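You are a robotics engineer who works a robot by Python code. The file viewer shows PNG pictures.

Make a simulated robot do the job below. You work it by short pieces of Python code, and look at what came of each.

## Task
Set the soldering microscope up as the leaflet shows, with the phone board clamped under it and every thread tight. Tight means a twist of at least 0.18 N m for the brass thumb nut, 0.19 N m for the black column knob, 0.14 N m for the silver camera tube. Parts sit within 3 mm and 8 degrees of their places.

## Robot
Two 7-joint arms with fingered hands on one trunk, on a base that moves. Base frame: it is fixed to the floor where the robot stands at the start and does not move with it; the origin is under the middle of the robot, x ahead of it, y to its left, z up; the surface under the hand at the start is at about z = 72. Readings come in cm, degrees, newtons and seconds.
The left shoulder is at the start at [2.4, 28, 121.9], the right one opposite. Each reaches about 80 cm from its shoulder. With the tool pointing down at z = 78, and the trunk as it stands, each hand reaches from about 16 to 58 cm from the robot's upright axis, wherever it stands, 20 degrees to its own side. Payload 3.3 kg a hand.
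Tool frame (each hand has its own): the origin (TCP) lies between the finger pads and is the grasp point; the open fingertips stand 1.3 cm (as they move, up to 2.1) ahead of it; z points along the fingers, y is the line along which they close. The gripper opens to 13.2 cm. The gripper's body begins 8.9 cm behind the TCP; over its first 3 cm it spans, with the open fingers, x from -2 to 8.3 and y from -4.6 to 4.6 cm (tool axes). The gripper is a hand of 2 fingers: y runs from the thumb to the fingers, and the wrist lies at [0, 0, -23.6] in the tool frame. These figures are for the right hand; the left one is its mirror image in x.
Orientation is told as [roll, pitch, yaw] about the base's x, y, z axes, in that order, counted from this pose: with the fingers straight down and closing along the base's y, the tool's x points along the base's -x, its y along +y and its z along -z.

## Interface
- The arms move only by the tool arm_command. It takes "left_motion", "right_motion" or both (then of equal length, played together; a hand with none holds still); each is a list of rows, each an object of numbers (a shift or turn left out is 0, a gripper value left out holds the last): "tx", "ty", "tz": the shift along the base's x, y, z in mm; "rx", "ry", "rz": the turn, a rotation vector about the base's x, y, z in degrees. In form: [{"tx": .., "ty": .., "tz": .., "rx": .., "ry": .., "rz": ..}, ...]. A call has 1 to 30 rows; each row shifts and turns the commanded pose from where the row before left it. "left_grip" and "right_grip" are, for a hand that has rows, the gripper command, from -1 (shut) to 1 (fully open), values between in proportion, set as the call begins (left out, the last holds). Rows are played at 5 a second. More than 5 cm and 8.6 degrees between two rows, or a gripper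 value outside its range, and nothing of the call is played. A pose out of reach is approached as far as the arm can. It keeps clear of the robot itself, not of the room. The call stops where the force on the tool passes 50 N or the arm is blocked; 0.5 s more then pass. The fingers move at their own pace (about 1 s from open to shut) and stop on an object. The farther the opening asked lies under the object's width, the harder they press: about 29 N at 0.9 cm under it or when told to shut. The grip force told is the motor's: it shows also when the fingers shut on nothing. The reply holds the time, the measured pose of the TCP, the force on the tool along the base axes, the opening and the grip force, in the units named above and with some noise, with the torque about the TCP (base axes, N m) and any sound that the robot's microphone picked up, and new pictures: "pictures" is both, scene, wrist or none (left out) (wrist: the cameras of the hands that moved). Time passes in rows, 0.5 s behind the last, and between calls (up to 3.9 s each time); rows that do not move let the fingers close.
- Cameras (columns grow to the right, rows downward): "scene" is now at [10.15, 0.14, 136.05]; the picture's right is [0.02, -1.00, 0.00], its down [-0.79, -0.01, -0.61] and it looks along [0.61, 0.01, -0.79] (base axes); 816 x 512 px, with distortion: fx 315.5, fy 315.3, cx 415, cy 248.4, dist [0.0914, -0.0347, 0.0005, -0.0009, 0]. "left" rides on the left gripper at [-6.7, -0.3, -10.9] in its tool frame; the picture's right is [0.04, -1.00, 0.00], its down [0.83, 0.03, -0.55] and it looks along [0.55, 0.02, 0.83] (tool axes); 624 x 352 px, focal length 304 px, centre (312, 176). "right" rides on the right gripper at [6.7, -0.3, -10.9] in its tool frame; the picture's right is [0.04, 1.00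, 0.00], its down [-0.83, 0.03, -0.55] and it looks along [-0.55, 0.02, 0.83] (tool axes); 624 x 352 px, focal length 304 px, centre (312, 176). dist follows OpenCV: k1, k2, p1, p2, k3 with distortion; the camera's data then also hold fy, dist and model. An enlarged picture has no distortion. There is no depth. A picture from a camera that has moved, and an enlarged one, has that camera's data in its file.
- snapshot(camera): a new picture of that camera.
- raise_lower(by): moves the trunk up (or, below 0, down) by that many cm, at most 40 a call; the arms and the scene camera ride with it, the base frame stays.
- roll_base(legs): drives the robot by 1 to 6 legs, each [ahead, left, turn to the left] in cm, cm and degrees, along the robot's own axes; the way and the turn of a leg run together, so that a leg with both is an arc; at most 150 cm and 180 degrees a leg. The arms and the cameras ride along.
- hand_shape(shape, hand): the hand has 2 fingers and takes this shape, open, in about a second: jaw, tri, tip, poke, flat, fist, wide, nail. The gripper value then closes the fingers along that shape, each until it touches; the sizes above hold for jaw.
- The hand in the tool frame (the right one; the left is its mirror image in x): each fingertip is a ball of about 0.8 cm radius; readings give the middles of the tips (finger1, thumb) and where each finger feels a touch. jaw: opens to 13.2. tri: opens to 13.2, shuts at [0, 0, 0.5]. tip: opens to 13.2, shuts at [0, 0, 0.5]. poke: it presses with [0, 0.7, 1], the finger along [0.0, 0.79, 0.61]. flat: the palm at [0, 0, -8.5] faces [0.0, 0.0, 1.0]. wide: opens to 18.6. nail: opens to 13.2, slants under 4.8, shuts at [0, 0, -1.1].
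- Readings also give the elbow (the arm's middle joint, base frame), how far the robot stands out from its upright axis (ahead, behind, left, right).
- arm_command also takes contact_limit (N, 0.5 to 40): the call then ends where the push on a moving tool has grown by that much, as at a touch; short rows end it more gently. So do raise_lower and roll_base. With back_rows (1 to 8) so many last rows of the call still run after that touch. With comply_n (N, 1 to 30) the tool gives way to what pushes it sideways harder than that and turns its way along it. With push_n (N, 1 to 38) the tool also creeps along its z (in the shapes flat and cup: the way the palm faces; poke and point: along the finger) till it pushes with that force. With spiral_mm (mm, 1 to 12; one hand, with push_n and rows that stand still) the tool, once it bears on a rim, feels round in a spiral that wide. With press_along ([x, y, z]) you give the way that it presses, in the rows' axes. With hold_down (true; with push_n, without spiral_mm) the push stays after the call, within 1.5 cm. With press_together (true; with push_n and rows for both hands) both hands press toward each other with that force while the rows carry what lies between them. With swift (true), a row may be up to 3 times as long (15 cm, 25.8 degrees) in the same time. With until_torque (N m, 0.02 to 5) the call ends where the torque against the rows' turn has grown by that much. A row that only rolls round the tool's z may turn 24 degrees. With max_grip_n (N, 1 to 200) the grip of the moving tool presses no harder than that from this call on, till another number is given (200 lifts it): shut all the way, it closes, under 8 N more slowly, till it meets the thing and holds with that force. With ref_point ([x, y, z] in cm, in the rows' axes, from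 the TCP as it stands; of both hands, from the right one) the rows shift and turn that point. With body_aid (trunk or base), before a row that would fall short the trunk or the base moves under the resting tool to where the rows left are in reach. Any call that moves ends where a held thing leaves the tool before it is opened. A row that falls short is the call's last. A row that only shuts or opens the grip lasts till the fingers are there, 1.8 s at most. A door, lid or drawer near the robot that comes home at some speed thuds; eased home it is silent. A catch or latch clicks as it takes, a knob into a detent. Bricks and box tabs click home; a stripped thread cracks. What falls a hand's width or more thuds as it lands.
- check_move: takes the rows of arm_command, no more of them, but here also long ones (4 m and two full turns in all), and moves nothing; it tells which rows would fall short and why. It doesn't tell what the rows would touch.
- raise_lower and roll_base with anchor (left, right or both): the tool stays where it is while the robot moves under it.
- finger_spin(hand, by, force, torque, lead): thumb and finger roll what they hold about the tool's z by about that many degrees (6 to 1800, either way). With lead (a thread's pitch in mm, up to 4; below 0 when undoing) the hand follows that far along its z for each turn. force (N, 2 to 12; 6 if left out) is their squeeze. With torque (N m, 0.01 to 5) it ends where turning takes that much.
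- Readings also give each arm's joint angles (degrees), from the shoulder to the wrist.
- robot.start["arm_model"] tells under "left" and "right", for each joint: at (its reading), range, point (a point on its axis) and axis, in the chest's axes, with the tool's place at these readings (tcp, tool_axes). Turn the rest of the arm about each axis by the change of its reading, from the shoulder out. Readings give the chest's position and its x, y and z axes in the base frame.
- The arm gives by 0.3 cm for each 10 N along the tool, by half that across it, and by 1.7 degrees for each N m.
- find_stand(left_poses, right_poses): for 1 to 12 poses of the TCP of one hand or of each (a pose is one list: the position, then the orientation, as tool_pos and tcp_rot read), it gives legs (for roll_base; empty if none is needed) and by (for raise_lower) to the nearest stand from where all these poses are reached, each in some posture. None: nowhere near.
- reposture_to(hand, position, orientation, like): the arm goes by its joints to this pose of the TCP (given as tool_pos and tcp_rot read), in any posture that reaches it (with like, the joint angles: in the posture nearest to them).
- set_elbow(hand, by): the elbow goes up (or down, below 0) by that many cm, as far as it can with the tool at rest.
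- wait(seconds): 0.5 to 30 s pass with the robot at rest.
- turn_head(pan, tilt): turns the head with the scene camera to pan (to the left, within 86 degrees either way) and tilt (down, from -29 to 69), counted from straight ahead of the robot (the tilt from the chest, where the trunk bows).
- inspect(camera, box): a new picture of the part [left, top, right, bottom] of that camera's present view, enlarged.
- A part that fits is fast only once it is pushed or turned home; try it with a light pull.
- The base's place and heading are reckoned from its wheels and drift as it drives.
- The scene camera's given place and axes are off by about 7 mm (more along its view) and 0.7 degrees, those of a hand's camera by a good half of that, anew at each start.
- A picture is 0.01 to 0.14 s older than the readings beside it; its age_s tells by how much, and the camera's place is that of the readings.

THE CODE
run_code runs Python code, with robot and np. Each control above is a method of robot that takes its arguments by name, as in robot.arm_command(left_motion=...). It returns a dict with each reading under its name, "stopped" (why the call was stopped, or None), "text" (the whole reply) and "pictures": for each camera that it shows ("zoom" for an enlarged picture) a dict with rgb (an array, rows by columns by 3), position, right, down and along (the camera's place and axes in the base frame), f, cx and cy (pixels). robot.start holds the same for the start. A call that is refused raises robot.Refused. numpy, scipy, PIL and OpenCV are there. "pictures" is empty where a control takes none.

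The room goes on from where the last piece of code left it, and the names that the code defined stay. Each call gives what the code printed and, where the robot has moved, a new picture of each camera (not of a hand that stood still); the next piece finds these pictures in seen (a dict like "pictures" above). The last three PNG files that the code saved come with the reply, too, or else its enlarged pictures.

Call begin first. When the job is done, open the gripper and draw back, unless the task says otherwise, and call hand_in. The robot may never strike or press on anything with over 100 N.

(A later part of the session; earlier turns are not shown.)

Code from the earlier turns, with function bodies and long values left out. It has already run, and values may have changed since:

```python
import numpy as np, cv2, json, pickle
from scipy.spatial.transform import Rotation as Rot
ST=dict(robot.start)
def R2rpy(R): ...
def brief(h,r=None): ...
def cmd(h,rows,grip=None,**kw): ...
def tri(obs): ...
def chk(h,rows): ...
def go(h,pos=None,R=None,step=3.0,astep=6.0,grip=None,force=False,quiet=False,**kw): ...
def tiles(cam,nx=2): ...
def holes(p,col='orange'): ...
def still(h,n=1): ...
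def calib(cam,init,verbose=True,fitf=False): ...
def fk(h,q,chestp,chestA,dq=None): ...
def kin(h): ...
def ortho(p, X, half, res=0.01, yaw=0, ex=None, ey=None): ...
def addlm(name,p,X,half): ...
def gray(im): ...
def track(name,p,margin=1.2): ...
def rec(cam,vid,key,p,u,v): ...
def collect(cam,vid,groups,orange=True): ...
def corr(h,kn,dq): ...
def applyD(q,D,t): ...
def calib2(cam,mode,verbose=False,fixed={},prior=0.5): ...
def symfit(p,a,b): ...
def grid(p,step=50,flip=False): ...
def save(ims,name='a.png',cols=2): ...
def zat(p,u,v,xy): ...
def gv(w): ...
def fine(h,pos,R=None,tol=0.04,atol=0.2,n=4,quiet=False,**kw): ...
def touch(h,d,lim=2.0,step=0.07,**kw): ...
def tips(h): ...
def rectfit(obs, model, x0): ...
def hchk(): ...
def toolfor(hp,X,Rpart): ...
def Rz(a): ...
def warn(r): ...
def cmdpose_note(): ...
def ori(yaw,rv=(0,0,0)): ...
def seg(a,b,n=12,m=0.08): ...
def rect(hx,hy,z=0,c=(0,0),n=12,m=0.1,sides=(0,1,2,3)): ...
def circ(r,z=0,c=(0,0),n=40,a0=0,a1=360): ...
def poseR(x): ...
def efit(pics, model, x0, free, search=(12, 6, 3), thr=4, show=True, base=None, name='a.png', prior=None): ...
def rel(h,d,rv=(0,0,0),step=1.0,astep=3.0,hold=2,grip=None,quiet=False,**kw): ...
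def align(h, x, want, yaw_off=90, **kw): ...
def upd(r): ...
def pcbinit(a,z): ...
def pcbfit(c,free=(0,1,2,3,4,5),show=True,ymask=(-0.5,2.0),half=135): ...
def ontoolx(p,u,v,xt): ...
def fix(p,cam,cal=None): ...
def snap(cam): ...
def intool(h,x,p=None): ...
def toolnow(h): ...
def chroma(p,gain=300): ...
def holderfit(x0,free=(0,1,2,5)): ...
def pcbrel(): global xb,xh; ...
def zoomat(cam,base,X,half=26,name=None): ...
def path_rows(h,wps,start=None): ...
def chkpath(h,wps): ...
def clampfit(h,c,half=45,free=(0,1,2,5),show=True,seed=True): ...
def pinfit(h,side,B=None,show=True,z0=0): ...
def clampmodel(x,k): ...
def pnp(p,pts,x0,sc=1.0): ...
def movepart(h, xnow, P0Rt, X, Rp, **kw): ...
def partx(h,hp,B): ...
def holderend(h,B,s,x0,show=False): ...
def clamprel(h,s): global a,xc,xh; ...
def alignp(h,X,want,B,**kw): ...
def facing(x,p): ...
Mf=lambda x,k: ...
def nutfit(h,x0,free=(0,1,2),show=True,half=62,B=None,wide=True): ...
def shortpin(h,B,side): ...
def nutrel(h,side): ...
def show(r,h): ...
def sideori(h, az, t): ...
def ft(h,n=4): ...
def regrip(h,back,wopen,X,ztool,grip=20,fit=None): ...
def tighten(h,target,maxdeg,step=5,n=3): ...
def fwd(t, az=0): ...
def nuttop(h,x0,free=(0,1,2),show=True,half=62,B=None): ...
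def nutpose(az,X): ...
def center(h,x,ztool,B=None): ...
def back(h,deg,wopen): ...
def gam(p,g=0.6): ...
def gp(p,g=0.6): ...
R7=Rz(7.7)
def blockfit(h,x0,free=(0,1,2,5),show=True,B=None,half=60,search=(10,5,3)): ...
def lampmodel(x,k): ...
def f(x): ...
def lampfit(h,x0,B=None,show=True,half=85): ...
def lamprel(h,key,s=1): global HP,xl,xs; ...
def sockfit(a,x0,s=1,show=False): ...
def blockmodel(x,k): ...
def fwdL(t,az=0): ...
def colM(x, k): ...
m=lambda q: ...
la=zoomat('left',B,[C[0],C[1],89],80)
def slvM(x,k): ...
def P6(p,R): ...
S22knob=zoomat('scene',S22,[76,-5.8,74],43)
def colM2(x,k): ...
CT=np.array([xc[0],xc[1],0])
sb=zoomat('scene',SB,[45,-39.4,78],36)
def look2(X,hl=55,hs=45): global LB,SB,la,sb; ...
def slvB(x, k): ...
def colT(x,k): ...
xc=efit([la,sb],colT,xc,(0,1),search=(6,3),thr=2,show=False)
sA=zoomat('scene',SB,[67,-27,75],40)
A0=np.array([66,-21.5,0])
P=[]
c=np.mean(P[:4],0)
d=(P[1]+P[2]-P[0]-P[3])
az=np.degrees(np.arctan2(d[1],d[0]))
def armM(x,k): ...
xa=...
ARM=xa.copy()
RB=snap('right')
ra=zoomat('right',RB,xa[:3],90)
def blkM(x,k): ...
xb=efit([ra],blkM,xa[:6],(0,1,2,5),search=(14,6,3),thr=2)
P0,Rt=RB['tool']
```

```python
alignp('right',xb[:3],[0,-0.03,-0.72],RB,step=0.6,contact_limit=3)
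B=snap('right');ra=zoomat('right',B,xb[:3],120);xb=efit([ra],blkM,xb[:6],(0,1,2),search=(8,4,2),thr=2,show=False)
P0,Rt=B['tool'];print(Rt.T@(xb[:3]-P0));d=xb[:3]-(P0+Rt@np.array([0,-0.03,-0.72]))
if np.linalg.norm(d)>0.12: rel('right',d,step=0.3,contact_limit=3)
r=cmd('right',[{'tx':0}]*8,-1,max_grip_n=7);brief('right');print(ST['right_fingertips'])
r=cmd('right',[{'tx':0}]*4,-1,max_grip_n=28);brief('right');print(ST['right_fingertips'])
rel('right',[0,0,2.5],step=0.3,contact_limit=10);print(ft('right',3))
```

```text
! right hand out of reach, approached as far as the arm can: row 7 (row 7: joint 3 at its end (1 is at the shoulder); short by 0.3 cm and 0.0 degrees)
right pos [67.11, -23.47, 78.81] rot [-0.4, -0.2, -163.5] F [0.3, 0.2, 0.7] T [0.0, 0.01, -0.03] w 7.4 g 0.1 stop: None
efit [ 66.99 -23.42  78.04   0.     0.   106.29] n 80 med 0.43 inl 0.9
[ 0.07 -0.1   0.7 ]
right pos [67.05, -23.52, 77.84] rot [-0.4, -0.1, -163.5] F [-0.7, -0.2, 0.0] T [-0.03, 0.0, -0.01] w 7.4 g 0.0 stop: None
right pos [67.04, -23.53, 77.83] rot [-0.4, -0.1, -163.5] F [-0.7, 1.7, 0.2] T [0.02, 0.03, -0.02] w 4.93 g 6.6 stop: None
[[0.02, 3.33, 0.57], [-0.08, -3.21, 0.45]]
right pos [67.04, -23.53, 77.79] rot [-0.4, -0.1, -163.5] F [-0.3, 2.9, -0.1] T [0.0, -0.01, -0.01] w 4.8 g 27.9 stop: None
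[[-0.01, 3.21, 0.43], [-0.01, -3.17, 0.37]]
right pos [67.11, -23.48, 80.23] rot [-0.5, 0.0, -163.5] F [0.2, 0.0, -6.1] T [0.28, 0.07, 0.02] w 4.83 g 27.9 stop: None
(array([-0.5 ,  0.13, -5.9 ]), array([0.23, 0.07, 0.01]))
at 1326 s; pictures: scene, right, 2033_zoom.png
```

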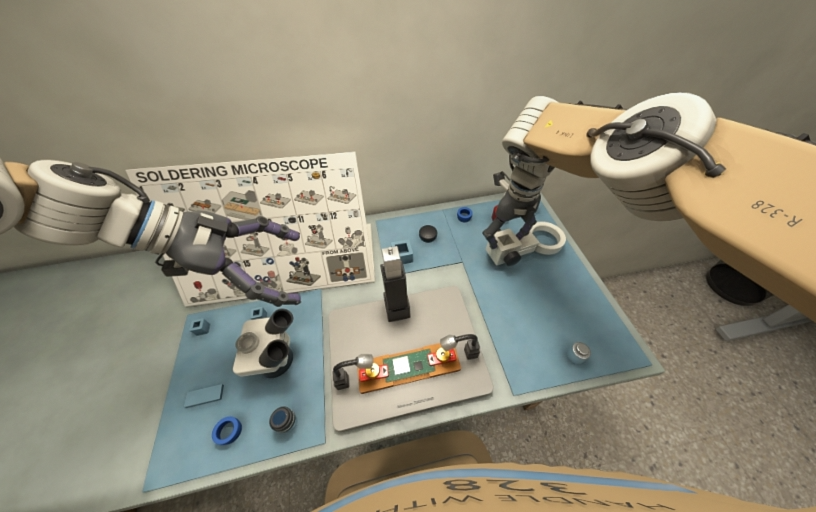

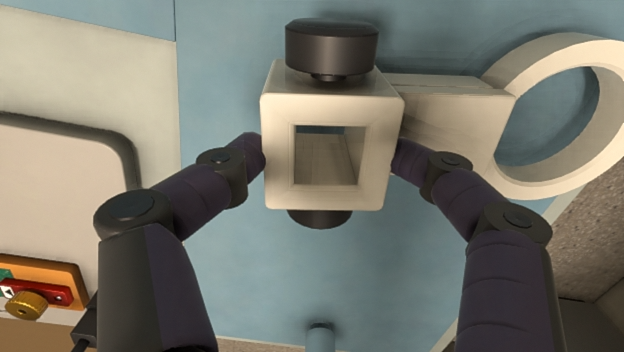

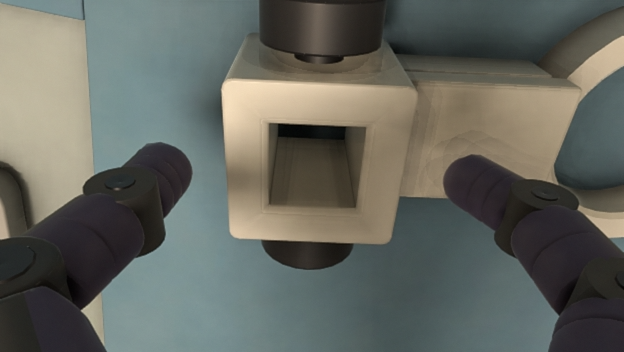

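```python
B=snap('right');ra=zoomat('right',B,B['tool'][0],130)
xb2=efit([ra],armM,np.r_[xb[:3]+[0,0,2.4],0,0,106.3,ARM[6:]],(0,1,2,3,4,5),search=(10,5,2),thr=2);print(intool(h='right',x=xb2,p=B)[0])
r=touch('right',[0,0,-2.7],lim=5,step=0.15);print(r['stopped']);print(ft('right',3))
r=cmd('right',[{'tx':0}]*6,gv(7.4));brief('right')
r=upd(robot.raise_lower(by=-6,anchor='both'));print(r['stopped']);brief('right');brief('left');print(ST['right_joint angles'])
```

```text
efit [ 67.09 -23.62  80.64   1.25  -3.   105.92   2.72   1.43  12.76   4.52   3.35  -3.51  -2.4    2.19   8.76] n 122 med 0.42 inl 0.9
[ 0.21  0.14 -0.41]
right pos [67.06, -23.62, 77.79] rot [0.1, 0.1, -163.4] F [-0.2, -0.3, -3.5] T [-0.09, -0.02, 0.04] w 4.76 g 28.3 stop: stopped in row 19 (right hand): the force on the tool changed by as much as was asked; the commanded pose now lies on the row's line, as far along as the tool got
stopped in row 19 (right hand): the force on the tool changed by as much as was asked; the commanded pose now lies on the row's line, as far along as the tool got
(array([-0.03, -0.5 , -4.47]), array([-0.05,  0.  ,  0.01]))
right pos [67.02, -23.36, 78.02] rot [-0.3, 0.2, -163.6] F [-0.6, -0.9, 0.3] T [0.03, -0.03, 0.0] w 7.43 g 0.1 stop: None
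None
right pos [67.06, -23.4, 77.83] rot [-0.3, 0.3, -163.6] F [0.2, -1.0, -0.2] T [0.0, -0.05, 0.02] w 7.43 g 0.1 stop: None
left pos [52.82, 17.93, 97.17] rot [0.2, 44.7, 98.1] F [-0.5, 0.9, -0.8] T [0.01, 0.01, 0.02] w 10.47 g 0.1 stop: None
[86.2, 13.3, -122.2, 34.8, -64.4, 23.6, -160.6]
at 1335 s; pictures: scene, right, a.png
```

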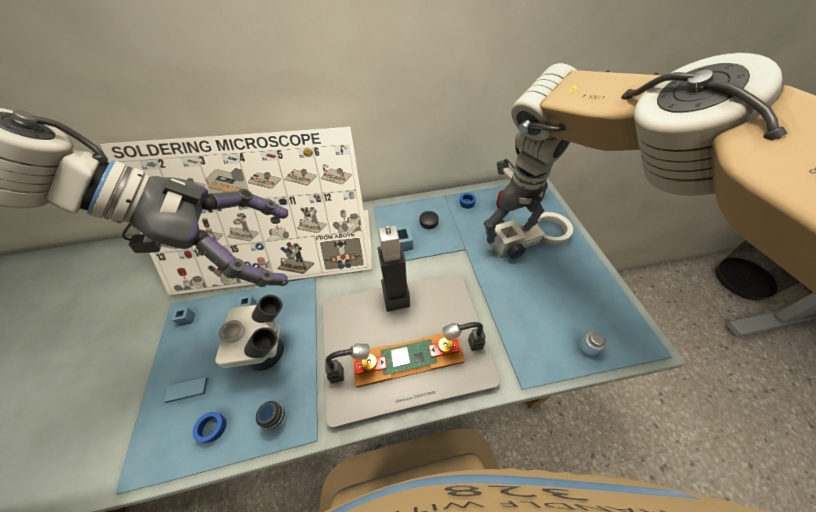

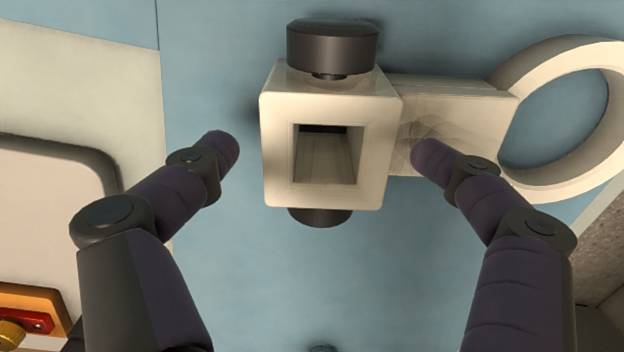

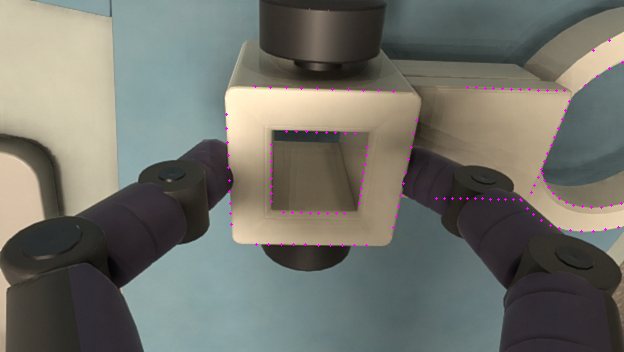

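```python
B=snap('right');ra=zoomat('right',B,B['tool'][0],130)
xb=efit([ra],armM,np.r_[67.05,-23.5,78.1,0,0,106.3,ARM[6:]],(0,1,2,5),search=(10,5,2),thr=2);P0,Rt=B['tool'];print(Rt.T@(xb[:3]-P0))
d=xb[:3]-(P0+Rt@np.array([0,-0.03,-0.85]));print(d)
rel('right',d,step=0.12,contact_limit=2.5)
B=snap('right');P0,Rt=B['tool'];print(Rt.T@(xb[:3]-P0))
r=cmd('right',[{'tx':0}]*8,-1,max_grip_n=7);brief('right');print(ST['right_fingertips'])
r=cmd('right',[{'tx':0}]*4,-1,max_grip_n=200);brief('right');print(ST['right_fingertips'])
rel('right',[0,0,2.5],step=0.3,contact_limit=12);print(ft('right',3))
B=snap('right');ra=zoomat('right',B,B['tool'][0],130)
xb2=efit([ra],armM,np.r_[xb[:3]+[0,0,2.4],0,0,106.3,ARM[6:]],(0,1,2,3,4,5),search=(10,5,2),thr=2);HP=intool('right',xb2,B);print(HP[0])
```

```text
efit [ 66.97 -23.41  78.12   0.     0.   105.81   2.72   1.43  12.76   4.52   3.35  -3.51  -2.4    2.19   8.76] n 118 med 0.57 inl 0.83
[ 0.18  0.07 -0.21]
[ 0.2  -0.04 -0.64]
right pos [67.35, -23.56, 77.28] rot [-0.3, 0.2, -163.6] F [-1.0, 1.3, -0.2] T [0.0, -0.04, 0.02] w 7.43 g 0.1 stop: None
[-0.1  -0.03 -0.85]
right pos [67.34, -23.54, 77.26] rot [-0.2, 0.2, -163.6] F [-0.4, 0.8, -1.1] T [-0.01, -0.03, -0.02] w 5.01 g 7.4 stop: None
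[[0.01, 3.21, 0.47], [0.04, -3.37, 0.37]]
right pos [67.3, -23.45, 77.3] rot [-0.3, 0.2, -163.6] F [-0.9, 1.5, -0.3] T [0.01, 0.01, 0.0] w 4.81 g 28.6 stop: None
[[0.01, 3.21, 0.47], [0.07, -3.19, 0.42]]
right pos [67.34, -23.41, 79.65] rot [-0.7, 0.1, -163.6] F [-0.2, 0.2, -6.1] T [0.25, 0.07, 0.04] w 4.8 g 28.4 stop: None
(array([ 0.17,  0.17, -5.9 ]), array([0.23, 0.06, 0.01]))
efit [ 67.14 -23.59  80.47   0.52  -2.41 105.82   2.72   1.43  12.76   4.52   3.35  -3.51  -2.4    2.19   8.76] n 118 med 0.44 inl 0.92
[ 0.03  0.1  -0.95]
at 1344 s; pictures: scene, right, a.png
```

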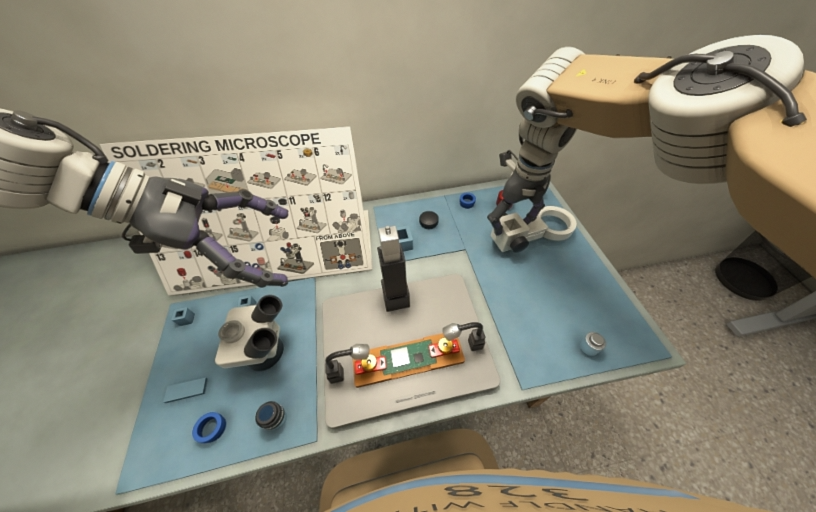

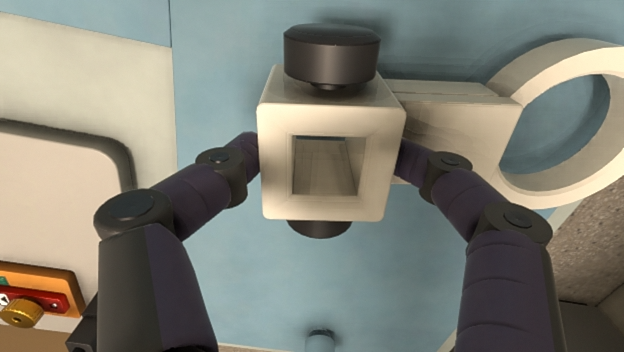

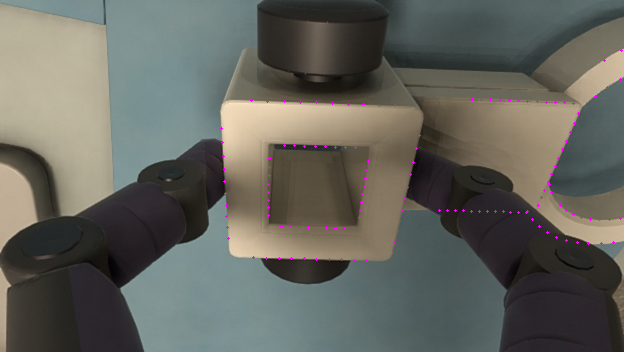

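```python
def armfit(h='right',show=True):
    global HP,xb2
    B=snap(h);ra=zoomat(h,B,B['tool'][0],130)
    xb2=efit([ra],armM,np.r_[partx(h,HP,B),ARM[6:]],(0,1,2,3,4,5),search=(6,4,2),thr=2,show=show);HP=intool(h,xb2,B);print(HP[0],Rot.from_matrix(HP[1]).as_euler('xyz',degrees=True));return B
armfit(show=False)
rel('right',[-1,0,9],step=1,quiet=True)
r=upd(robot.raise_lower(by=6,anchor='left'));brief('right')
armfit(show=False)
pT,RT=toolfor(HP,[xc[0],xc[1],103.3],R7);print(pT,R2rpy(RT))
chkpath('right',[([60,-16,103],ori(150)),([55.5,-8,pT[2]],RT),(pT,RT),(pT-[0,0,9],RT)])
```

```text
efit [ 67.14 -23.59  80.47   0.51  -2.41 105.81   2.72   1.43  12.76   4.52   3.35  -3.51  -2.4    2.19   8.76] n 121 med 0.47 inl 0.88
[ 0.03  0.1  -0.95] [-179.37    1.65  -89.44]
right pos [66.34, -23.48, 94.45] rot [-0.2, 0.1, -163.6] F [-0.8, 0.8, -5.4] T [0.2, 0.08, -0.03] w 4.8 g 29.0 stop: None
efit [ 66.04 -23.47  95.37   0.64  -2.07 105.99   2.72   1.43  12.76   4.52   3.35  -3.51  -2.4    2.19   8.76] n 120 med 0.39 inl 0.82
[ 0.01  0.1  -0.91] [-179.41    1.85  -89.6 ]
[ 54.98   2.71 102.39] [ 1.85  0.58 98.1 ]
every row is in reach
at 1349 s; pictures: scene, right, 2065_zoom.png, 2069_zoom.png
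```

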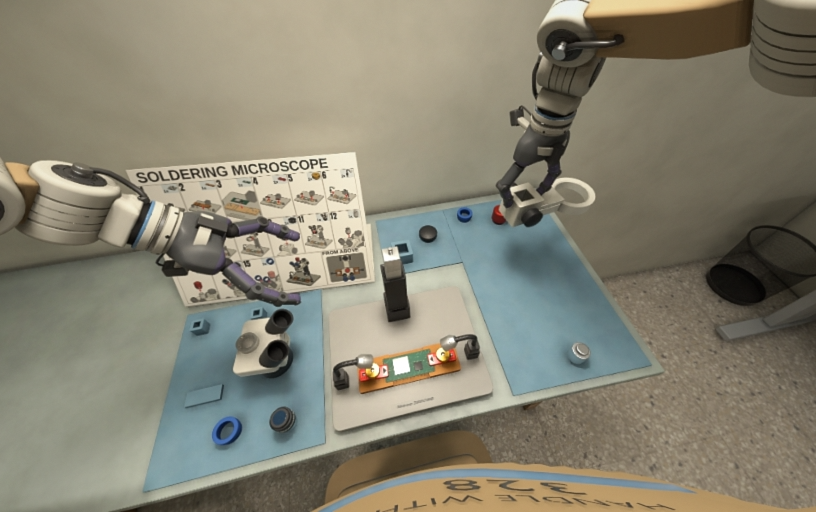

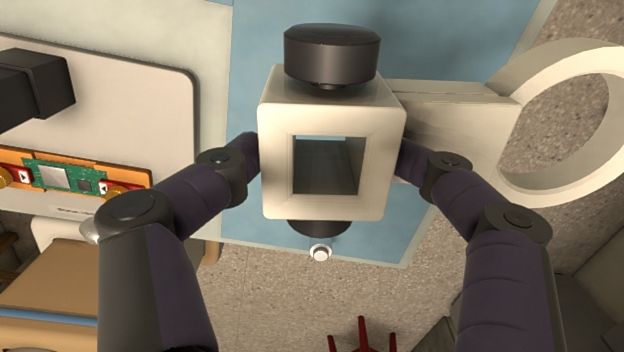

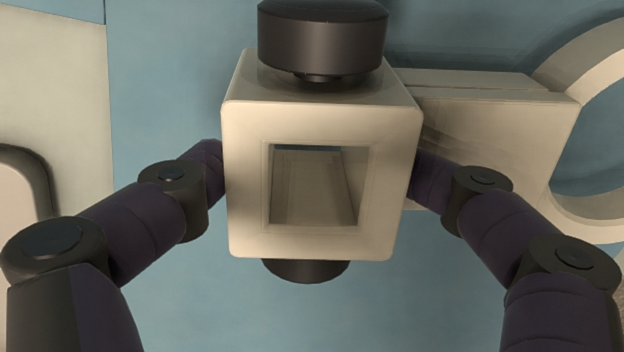

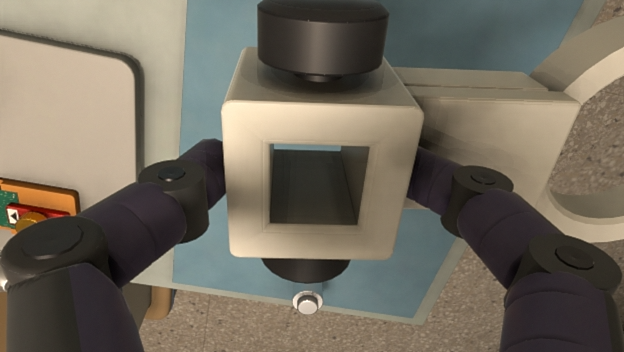

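```python
go('right',[60,-16,103],ori(150),step=1.5,astep=4)
go('right',[55.5,-8,pT[2]+0.3],RT,step=1.5,astep=4)
go('right',pT+[0,0,0.2],RT,step=1.2,contact_limit=4)
armfit(show=False)
look2([CT[0]-3,CT[1],98],75,60);save([la,sb])
```

```text
right pos [59.84, -16.0, 103.23] rot [0.1, 0.0, 150.2] F [-0.9, 0.0, -5.3] T [0.2, -0.13, -0.01] w 4.78 g 29.1 stop: None
right pos [55.74, -8.08, 102.51] rot [1.8, 0.6, 97.8] F [0.9, -0.4, -6.1] T [0.05, -0.29, 0.02] w 4.78 g 29.4 stop: None
right pos [54.79, 2.68, 102.67] rot [1.8, 0.6, 97.8] F [0.1, 0.0, -5.3] T [0.03, -0.26, 0.02] w 4.78 g 28.9 stop: None
efit [ 54.49   2.71 103.52  -0.02  -0.9    7.43   2.72   1.43  12.76   4.52   3.35  -3.51  -2.4    2.19   8.76] n 113 med 0.48 inl 0.9
[ 0.04  0.12 -0.92] [-179.47    2.68  -89.58]
at 1361 s; pictures: scene, right, a.png
```

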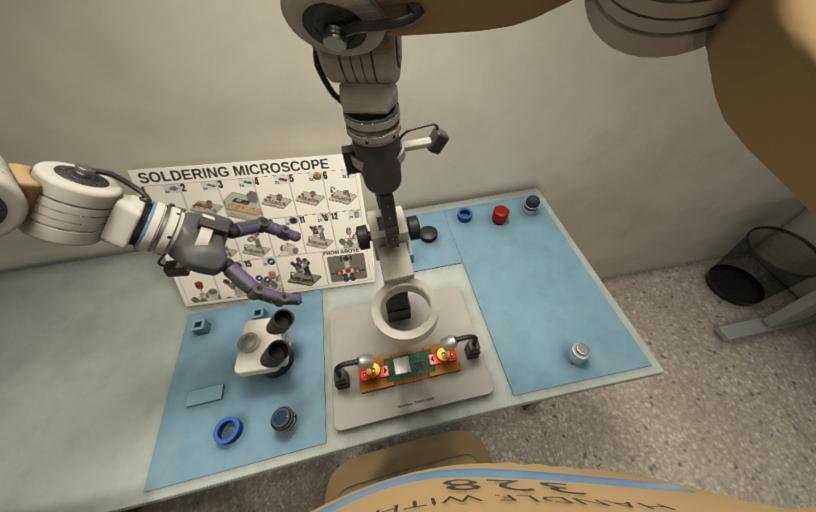

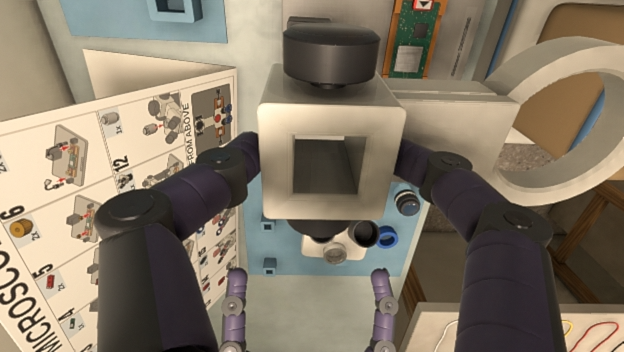

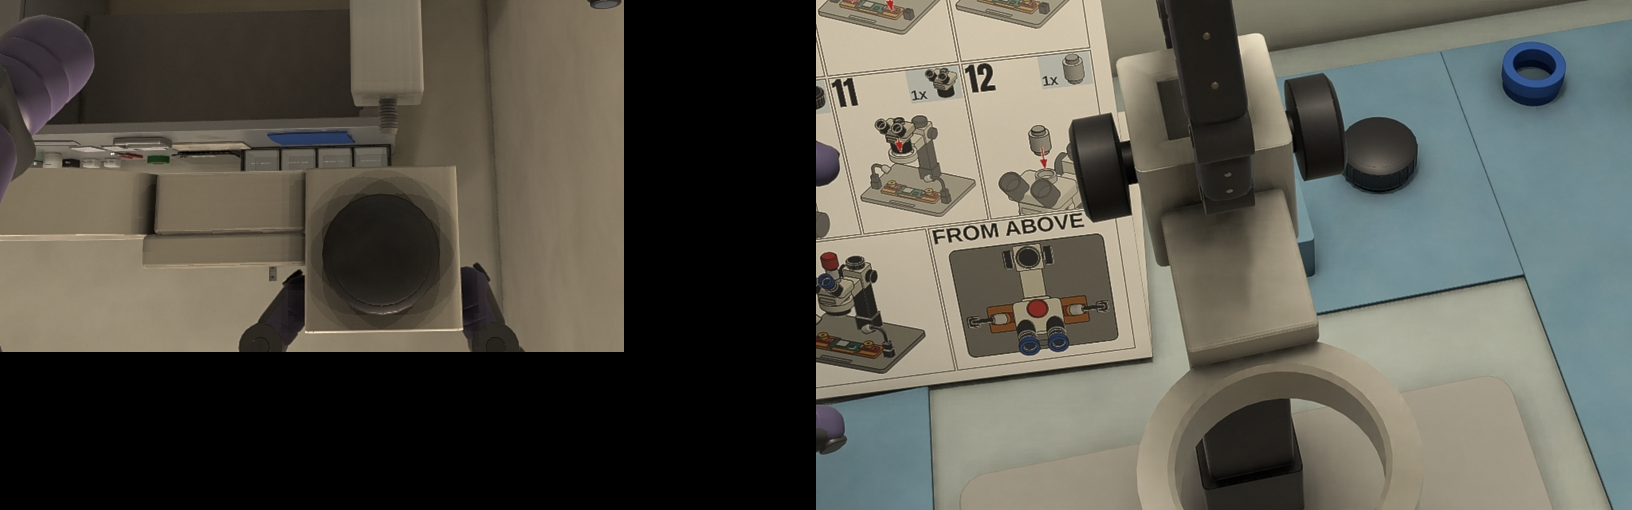

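```python
def armLS(x,k):
    h=2.72;H=5.6
    if k==0: return np.vstack([rect(h,h,-H+0.03,sides=(0,),m=0.1),rect(h,h,-0.03,sides=(0,),m=0.1),seg([h,h-.1,-H+.3],[h,h-.1,-2.6]),seg([-h,h-.1,-H+.3],[-h,h-.1,-2.6]),seg([-3,1.9,-H+0.03],[-16,1.9,-H+0.03],20)])
    L,ro,ri,zr,zn,wn,ln=ARM[8:15]
    return np.vstack([rect(h,h,-0.05,n=10,m=0.15,sides=(0,2)),circ(ro,zr,(-L,0),30,50,150),circ(ro,zr,(-L,0),30,210,310),seg([-h-1,wn,zn],[-ln,wn,zn]),seg([-h-1,-wn,zn],[-ln,-wn,zn]),seg([-ln,-wn,zn],[-ln,wn,zn])])
def relarm(z,show=True):
    global xc,xa
    xc=efit([la],colT,xc,(0,),search=(6,3),thr=2,show=False);o1=efit.ov+[sb['rgb']]
    xa=efit([la,sb],armLS,np.r_[xb2[:2],z,xb2[3:6]],(0,1,2,3,4,5),search=(8,5,3),thr=2,show=False,prior={3:0.3});o2=efit.ov
    save([np.maximum(a,b) for a,b in zip(o1,o2)]);bot=xa[:3]+poseR(xa)@[0,0,-5.6];print('bottom',bot,'d',xc[:3]-bot);return xc[:3]-bot
d=relarm(103.5)
```

```text
efit [54.78  2.69 94.93  0.    0.    7.7 ] n 35 med 1.0 inl 0.66
efit [ 54.3    2.86 103.63  -2.45  -1.87   6.74] n 133 med 0.63 inl 0.74
bottom [54.51  2.64 98.04] d [ 0.27  0.05 -3.11]
at 1361 s; pictures: a.png
```

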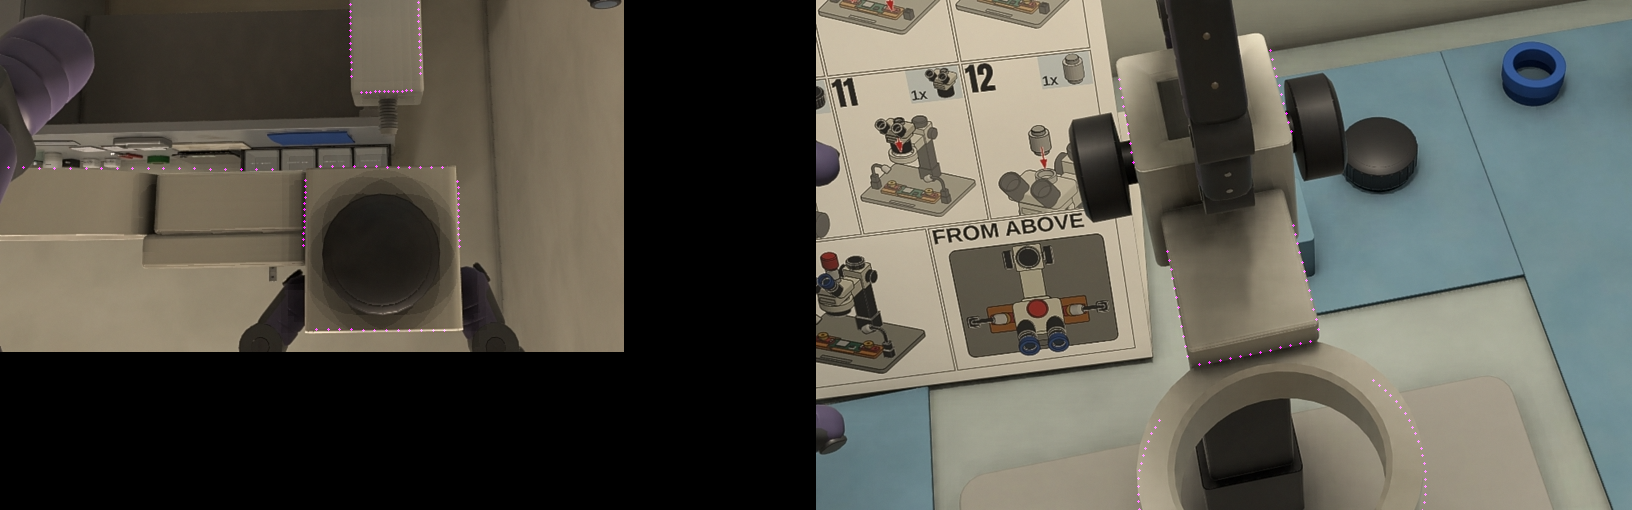

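```python
rel('right',R7@[0.33,0,0]+[0,0,-2.5],rv=R7@[0,0.6,0.3],step=0.4,astep=0.3,contact_limit=2.5)
armfit(show=False)
look2([CT[0]-3,CT[1],97],75,60)
def armLS(x,k):
    h=2.72;H=5.6
    if k==0: return np.vstack([rect(h,h,-H+0.03,sides=(0,),m=0.1),rect(h,h,-0.03,sides=(0,),m=0.1),seg([h-.04,h-.1,-H+.3],[h-.04,h-.1,-2.6]),seg([-h+.04,h-.1,-H+.3],[-h+.04,h-.1,-2.6])])
    L,ro,ri,zr,zn,wn,ln=ARM[8:15]
    return np.vstack([rect(h,h,-0.05,n=10,m=0.15,sides=(0,2)),circ(ro,zr,(-L+0.2,0),30,60,120),circ(ro,zr,(-L+0.2,0),30,240,300),seg([-h-1,wn,zn],[-ln+1,wn,zn]),seg([-h,h-.05,-1],[-h,h-.05,-5],10)])
d=relarm(xb2[2])
```

```text
right pos [55.05, 2.77, 100.14] rot [2.2, 0.6, 98.7] F [0.3, 0.1, -5.3] T [0.03, -0.21, 0.01] w 4.78 g 28.7 stop: None
efit [ 54.76   2.56 101.02   0.15  -0.74   7.84   2.72   1.43  12.76   4.52   3.35  -3.51  -2.4    2.19   8.76] n 117 med 0.32 inl 0.83
[ 0.07  0.13 -0.92] [-179.16    2.88  -89.43]
efit [54.78  2.69 94.93  0.    0.    7.7 ] n 43 med 1.41 inl 0.63
efit [ 54.81   2.87 101.05  -0.84   0.96   8.12] n 118 med 0.45 inl 0.91
bottom [54.73  2.77 95.45] d [ 0.05 -0.08 -0.52]
at 1363 s; pictures: scene, right, a.png
```

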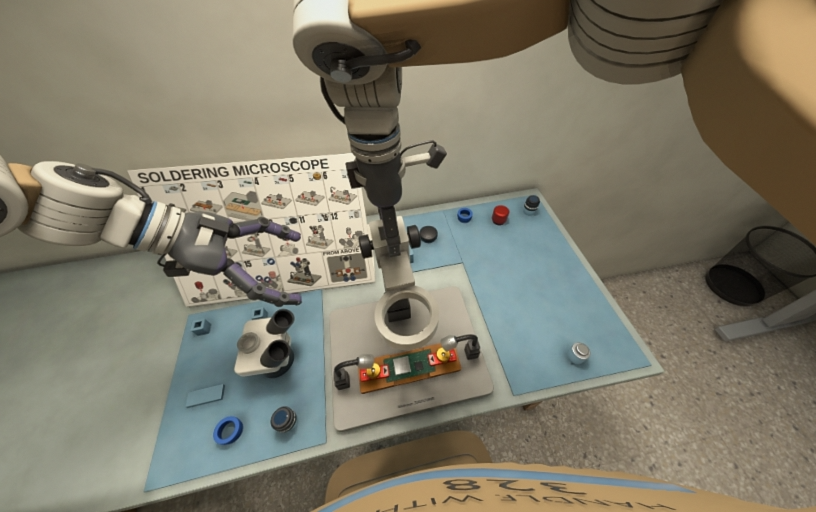

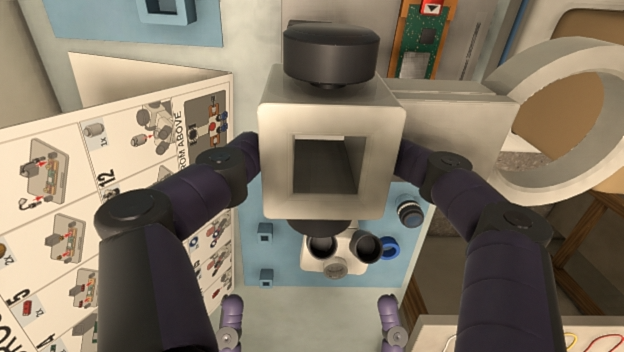

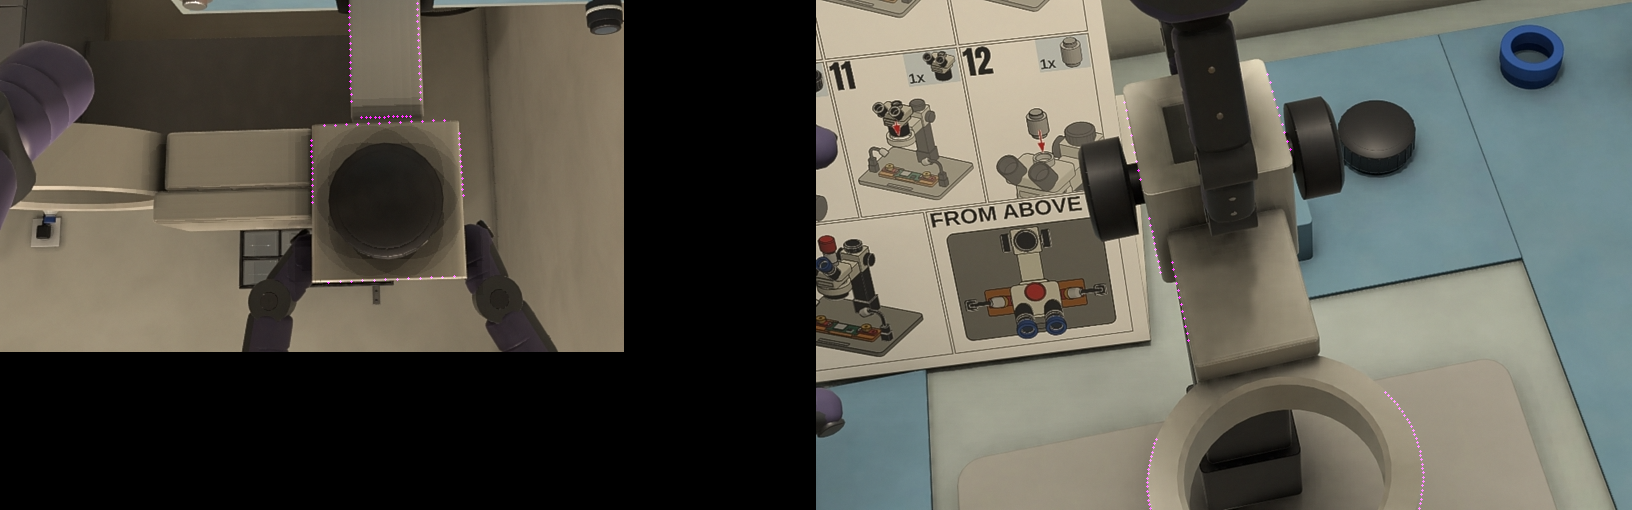

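```python
r=touch('right',[0,0,-1.8],lim=3,step=0.07);print(r['stopped']);print(ft('right',3))
if not r['stopped']:
    r=touch('right',[0,0,-5],lim=5,step=0.12);print(r['stopped']);print(ft('right',3))
```

```text
right pos [55.08, 2.81, 98.36] rot [2.2, 0.6, 98.6] F [-0.1, -0.1, -5.1] T [0.04, -0.23, -0.07] w 4.78 g 29.1 stop: None
None
(array([-0.5 ,  0.07, -4.87]), array([ 0.03, -0.23, -0.06]))
right pos [55.05, 2.71, 94.28] rot [2.3, 0.7, 98.5] F [0.0, -1.6, -4.9] T [0.02, -0.13, -0.09] w 4.8 g 28.6 stop: stopped in row 8 (right hand): the force on the tool changed by as much as was asked; the commanded pose now lies on the row's line, as far along as the tool got
stopped in row 8 (right hand): the force on the tool changed by as much as was asked; the commanded pose now lies on the row's line, as far along as the tool got
(array([-0.1 , -0.43, -5.73]), array([ 0.01, -0.16, -0.05]))
at 1379 s; pictures: scene, right
```

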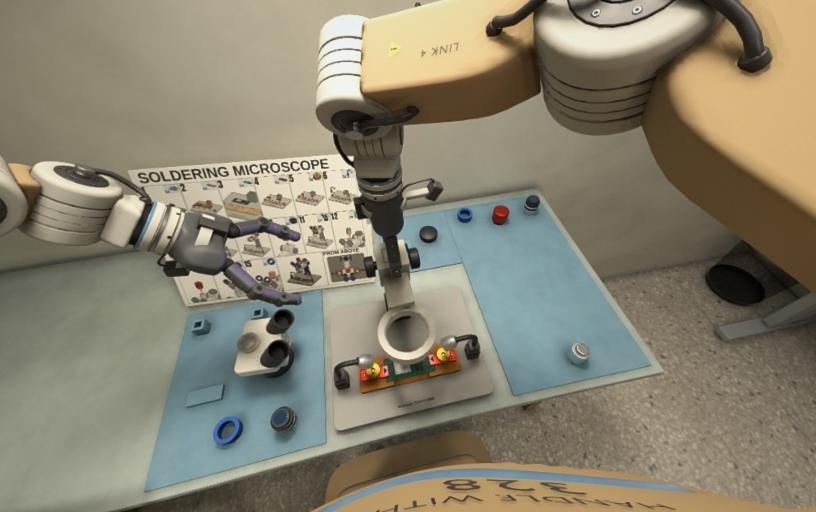

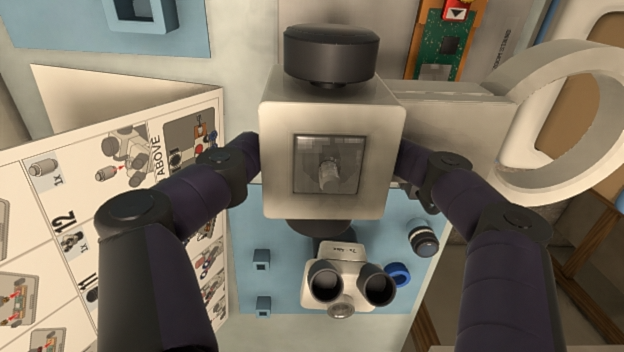

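```python
r=cmd('right',[{'tx':0}]*8,push_n=10,press_along=[0,0,-1]);brief('right')
r=cmd('right',[{'tx':0}]*6,gv(7.4));brief('right')
rel('right',[0,0,6],step=0.7,contact_limit=3)
look2([CT[0]-5,CT[1],92],85,60);RB=snap('right');ra=zoomat('right',RB,[CT[0],CT[1],95],70);save([la,sb,ra])
```

```text
right pos [55.18, 2.74, 94.13] rot [2.3, 0.8, 98.3] F [-0.8, -1.6, 3.8] T [0.03, -0.1, -0.03] w 4.8 g 28.4 stop: None
right pos [55.17, 2.71, 94.2] rot [2.5, 0.8, 98.4] F [0.1, 0.0, -0.5] T [0.0, -0.01, -0.02] w 7.44 g 0.0 stop: None
right pos [55.1, 2.82, 99.86] rot [2.4, 0.8, 98.3] F [-0.3, -0.1, 0.4] T [0.02, -0.02, -0.02] w 7.44 g 0.0 stop: None
at 1387 s; pictures: scene, right, a.png
```

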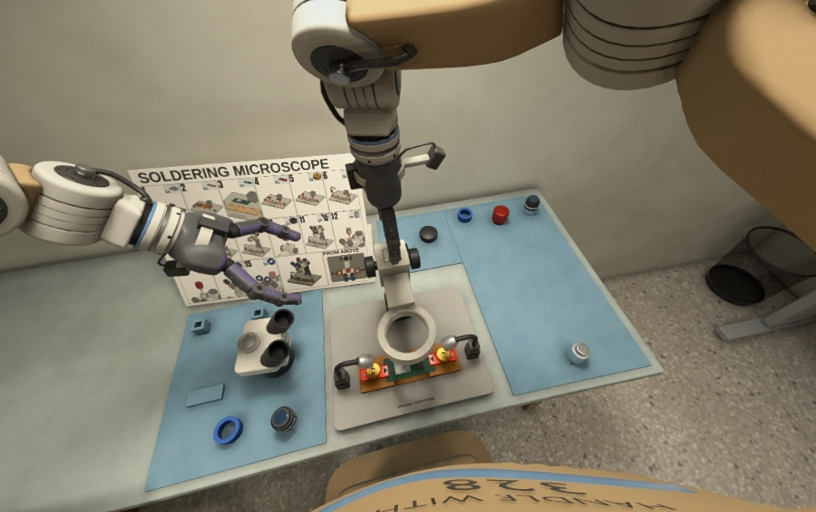

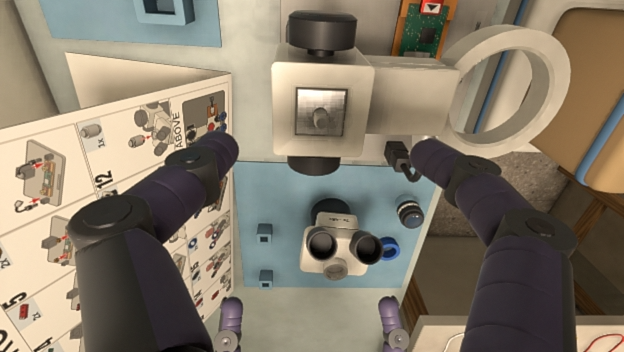

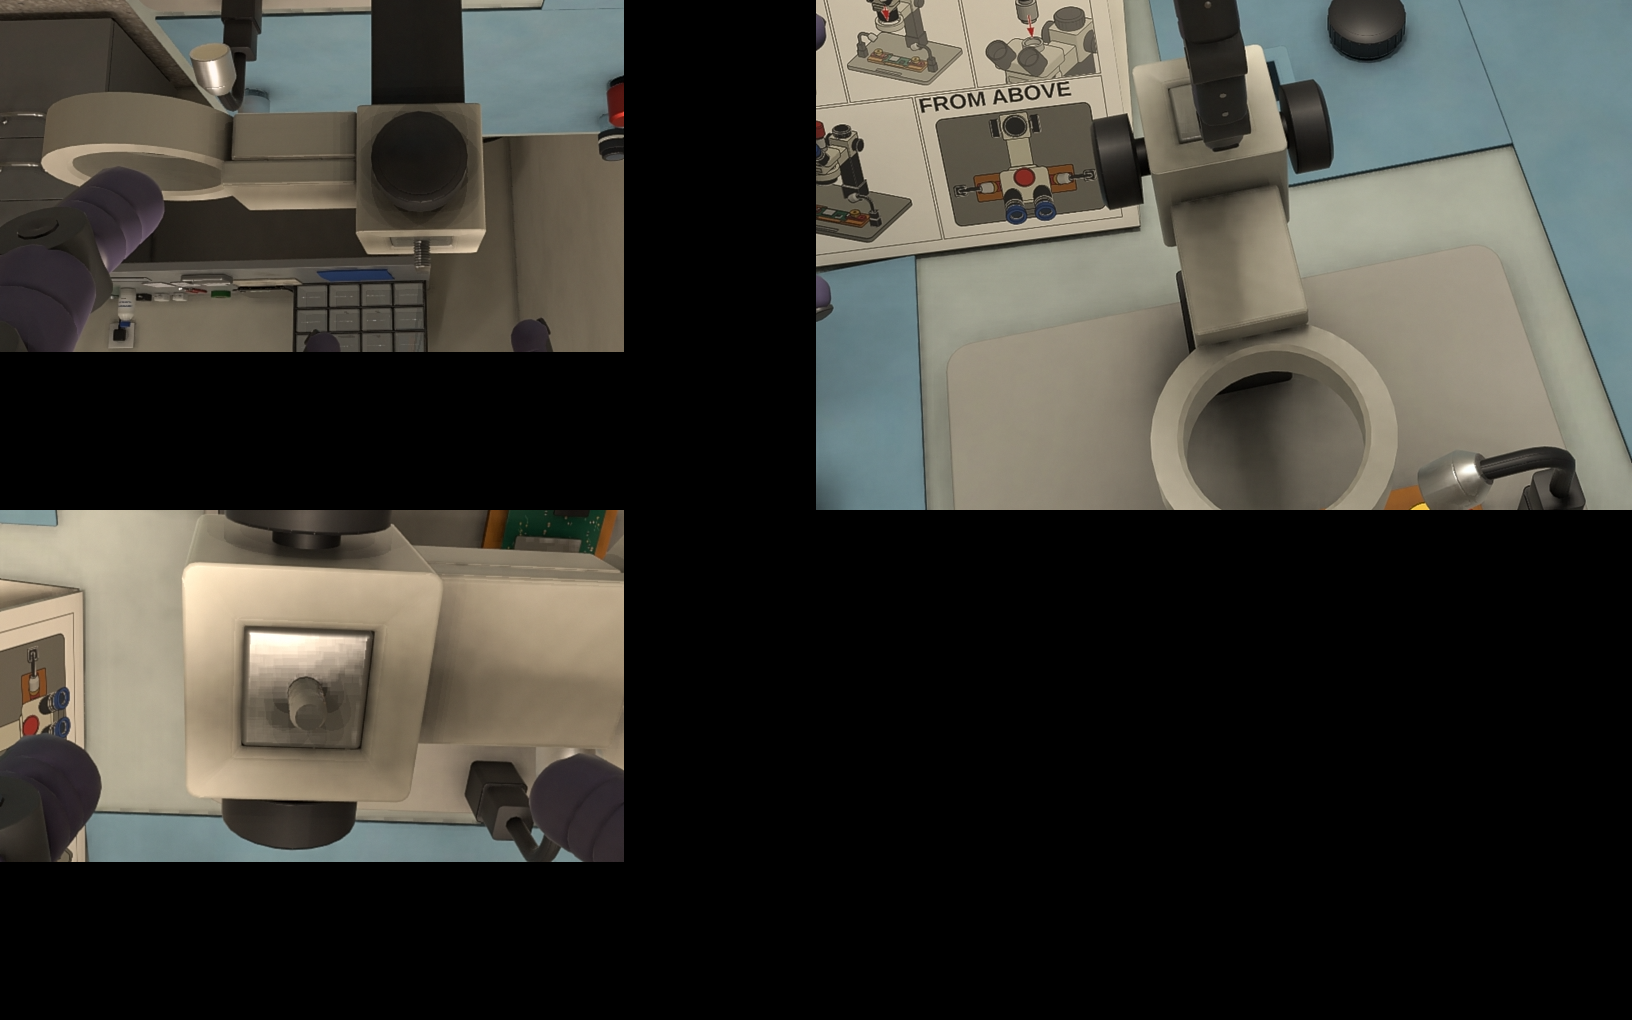

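```python
print(tri([(ra,307,207),(la,423,266)]))
STUD=tri([(ra,307,207),(la,423,266)])[0]
go('right',[60,-14,101],ori(120),step=2,astep=5)
go('right',[68,-12,98],fwd(25,0),step=2,astep=6,grip=gv(6.0))
r=upd(robot.raise_lower(by=-12,anchor='left'));print(r['stopped']);brief('right');brief('left')
K0=np.array([76.1,-6.4,74.0])
for t in(20,25,30):
    for az in(0,-10):
        print(t,az,end=' ');R=fwd(t,az);chkpath('right',[(K0-9*R[:,2],R),(K0,R)])
```

```text
(array([54.83,  2.92, 96.2 ]), [0.07099411837889585, 0.07099411837891703])
right pos [59.79, -14.15, 100.99] rot [0.1, -0.1, 120.1] F [0.0, -0.5, -0.6] T [0.0, 0.01, 0.02] w 7.44 g 0.2 stop: None
right pos [68.0, -11.89, 97.89] rot [-0.2, 24.7, 179.8] F [-0.1, -0.7, -0.2] T [0.02, 0.01, -0.01] w 6.0 g 0.1 stop: None
None
right pos [68.18, -11.84, 86.09] rot [-0.3, 24.7, 179.7] F [-0.6, -0.1, 0.5] T [0.0, 0.02, -0.03] w 6.01 g 0.1 stop: None
left pos [52.67, 18.05, 97.26] rot [0.3, 44.7, 98.2] F [0.6, -0.4, -0.4] T [0.03, -0.03, -0.04] w 10.47 g 0.0 stop: None
20 0 right hand would fall short: row 4 (row 4: joint 3 at its end (1 is at the shoulder); short by 2.9 cm and 0.0 degrees; another posture of the arm reaches the last pose; with body_aid the robot looks for a place from which the rows are in reach)
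20 -10 right hand would fall short: row 3, 4 (row 3: joint 3 at its end (1 is at the shoulder); short by 0.9 cm and 0.0 degrees; the last pose is in reach with the trunk moved by -15.0 cm; with body_aid the robot looks for a place from which the rows are in reach)
25 0 every row is in reach
25 -10 right hand would fall short: row 4 (row 4: joint 3 at its end (1 is at the shoulder); short by 2.0 cm and 0.0 degrees; another posture of the arm reaches the last pose; with body_aid the robot looks for a place from which the rows are in reach)
30 0 every row is in reach
30 -10 every row is in reach
at 1395 s; pictures: scene, right
```

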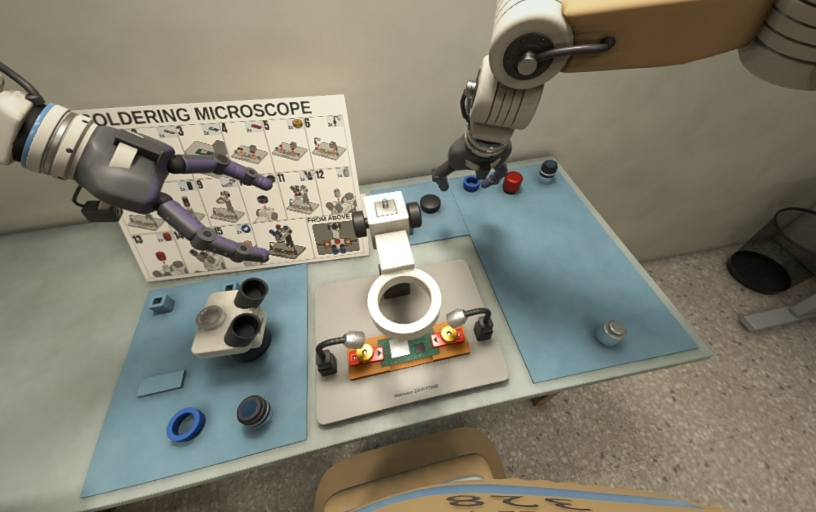

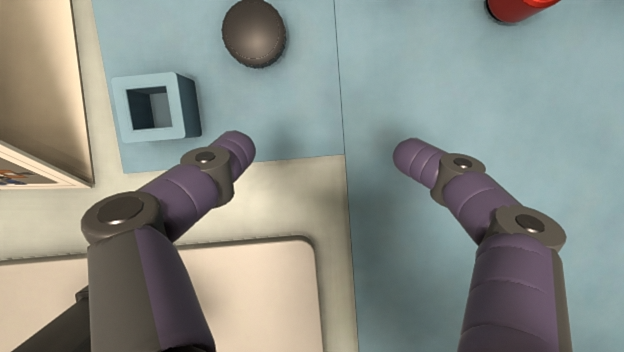

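```python
R=fwd(29,0)
go('right',K0-9*R[:,2],R,step=1.5,contact_limit=3)
RB=snap('right');SB=snap('scene');ra=zoomat('right',RB,K0,50);sb=zoomat('scene',SB,K0,22);save([gp(ra),gp(sb),gp(S22knob)])
```

```text
right pos [71.72, -6.4, 81.76] rot [0.3, 29.2, -179.8] F [-0.9, -0.2, 0.4] T [0.0, -0.01, 0.01] w 6.01 g 0.1 stop: None
at 1399 s; pictures: scene, right, a.png
```

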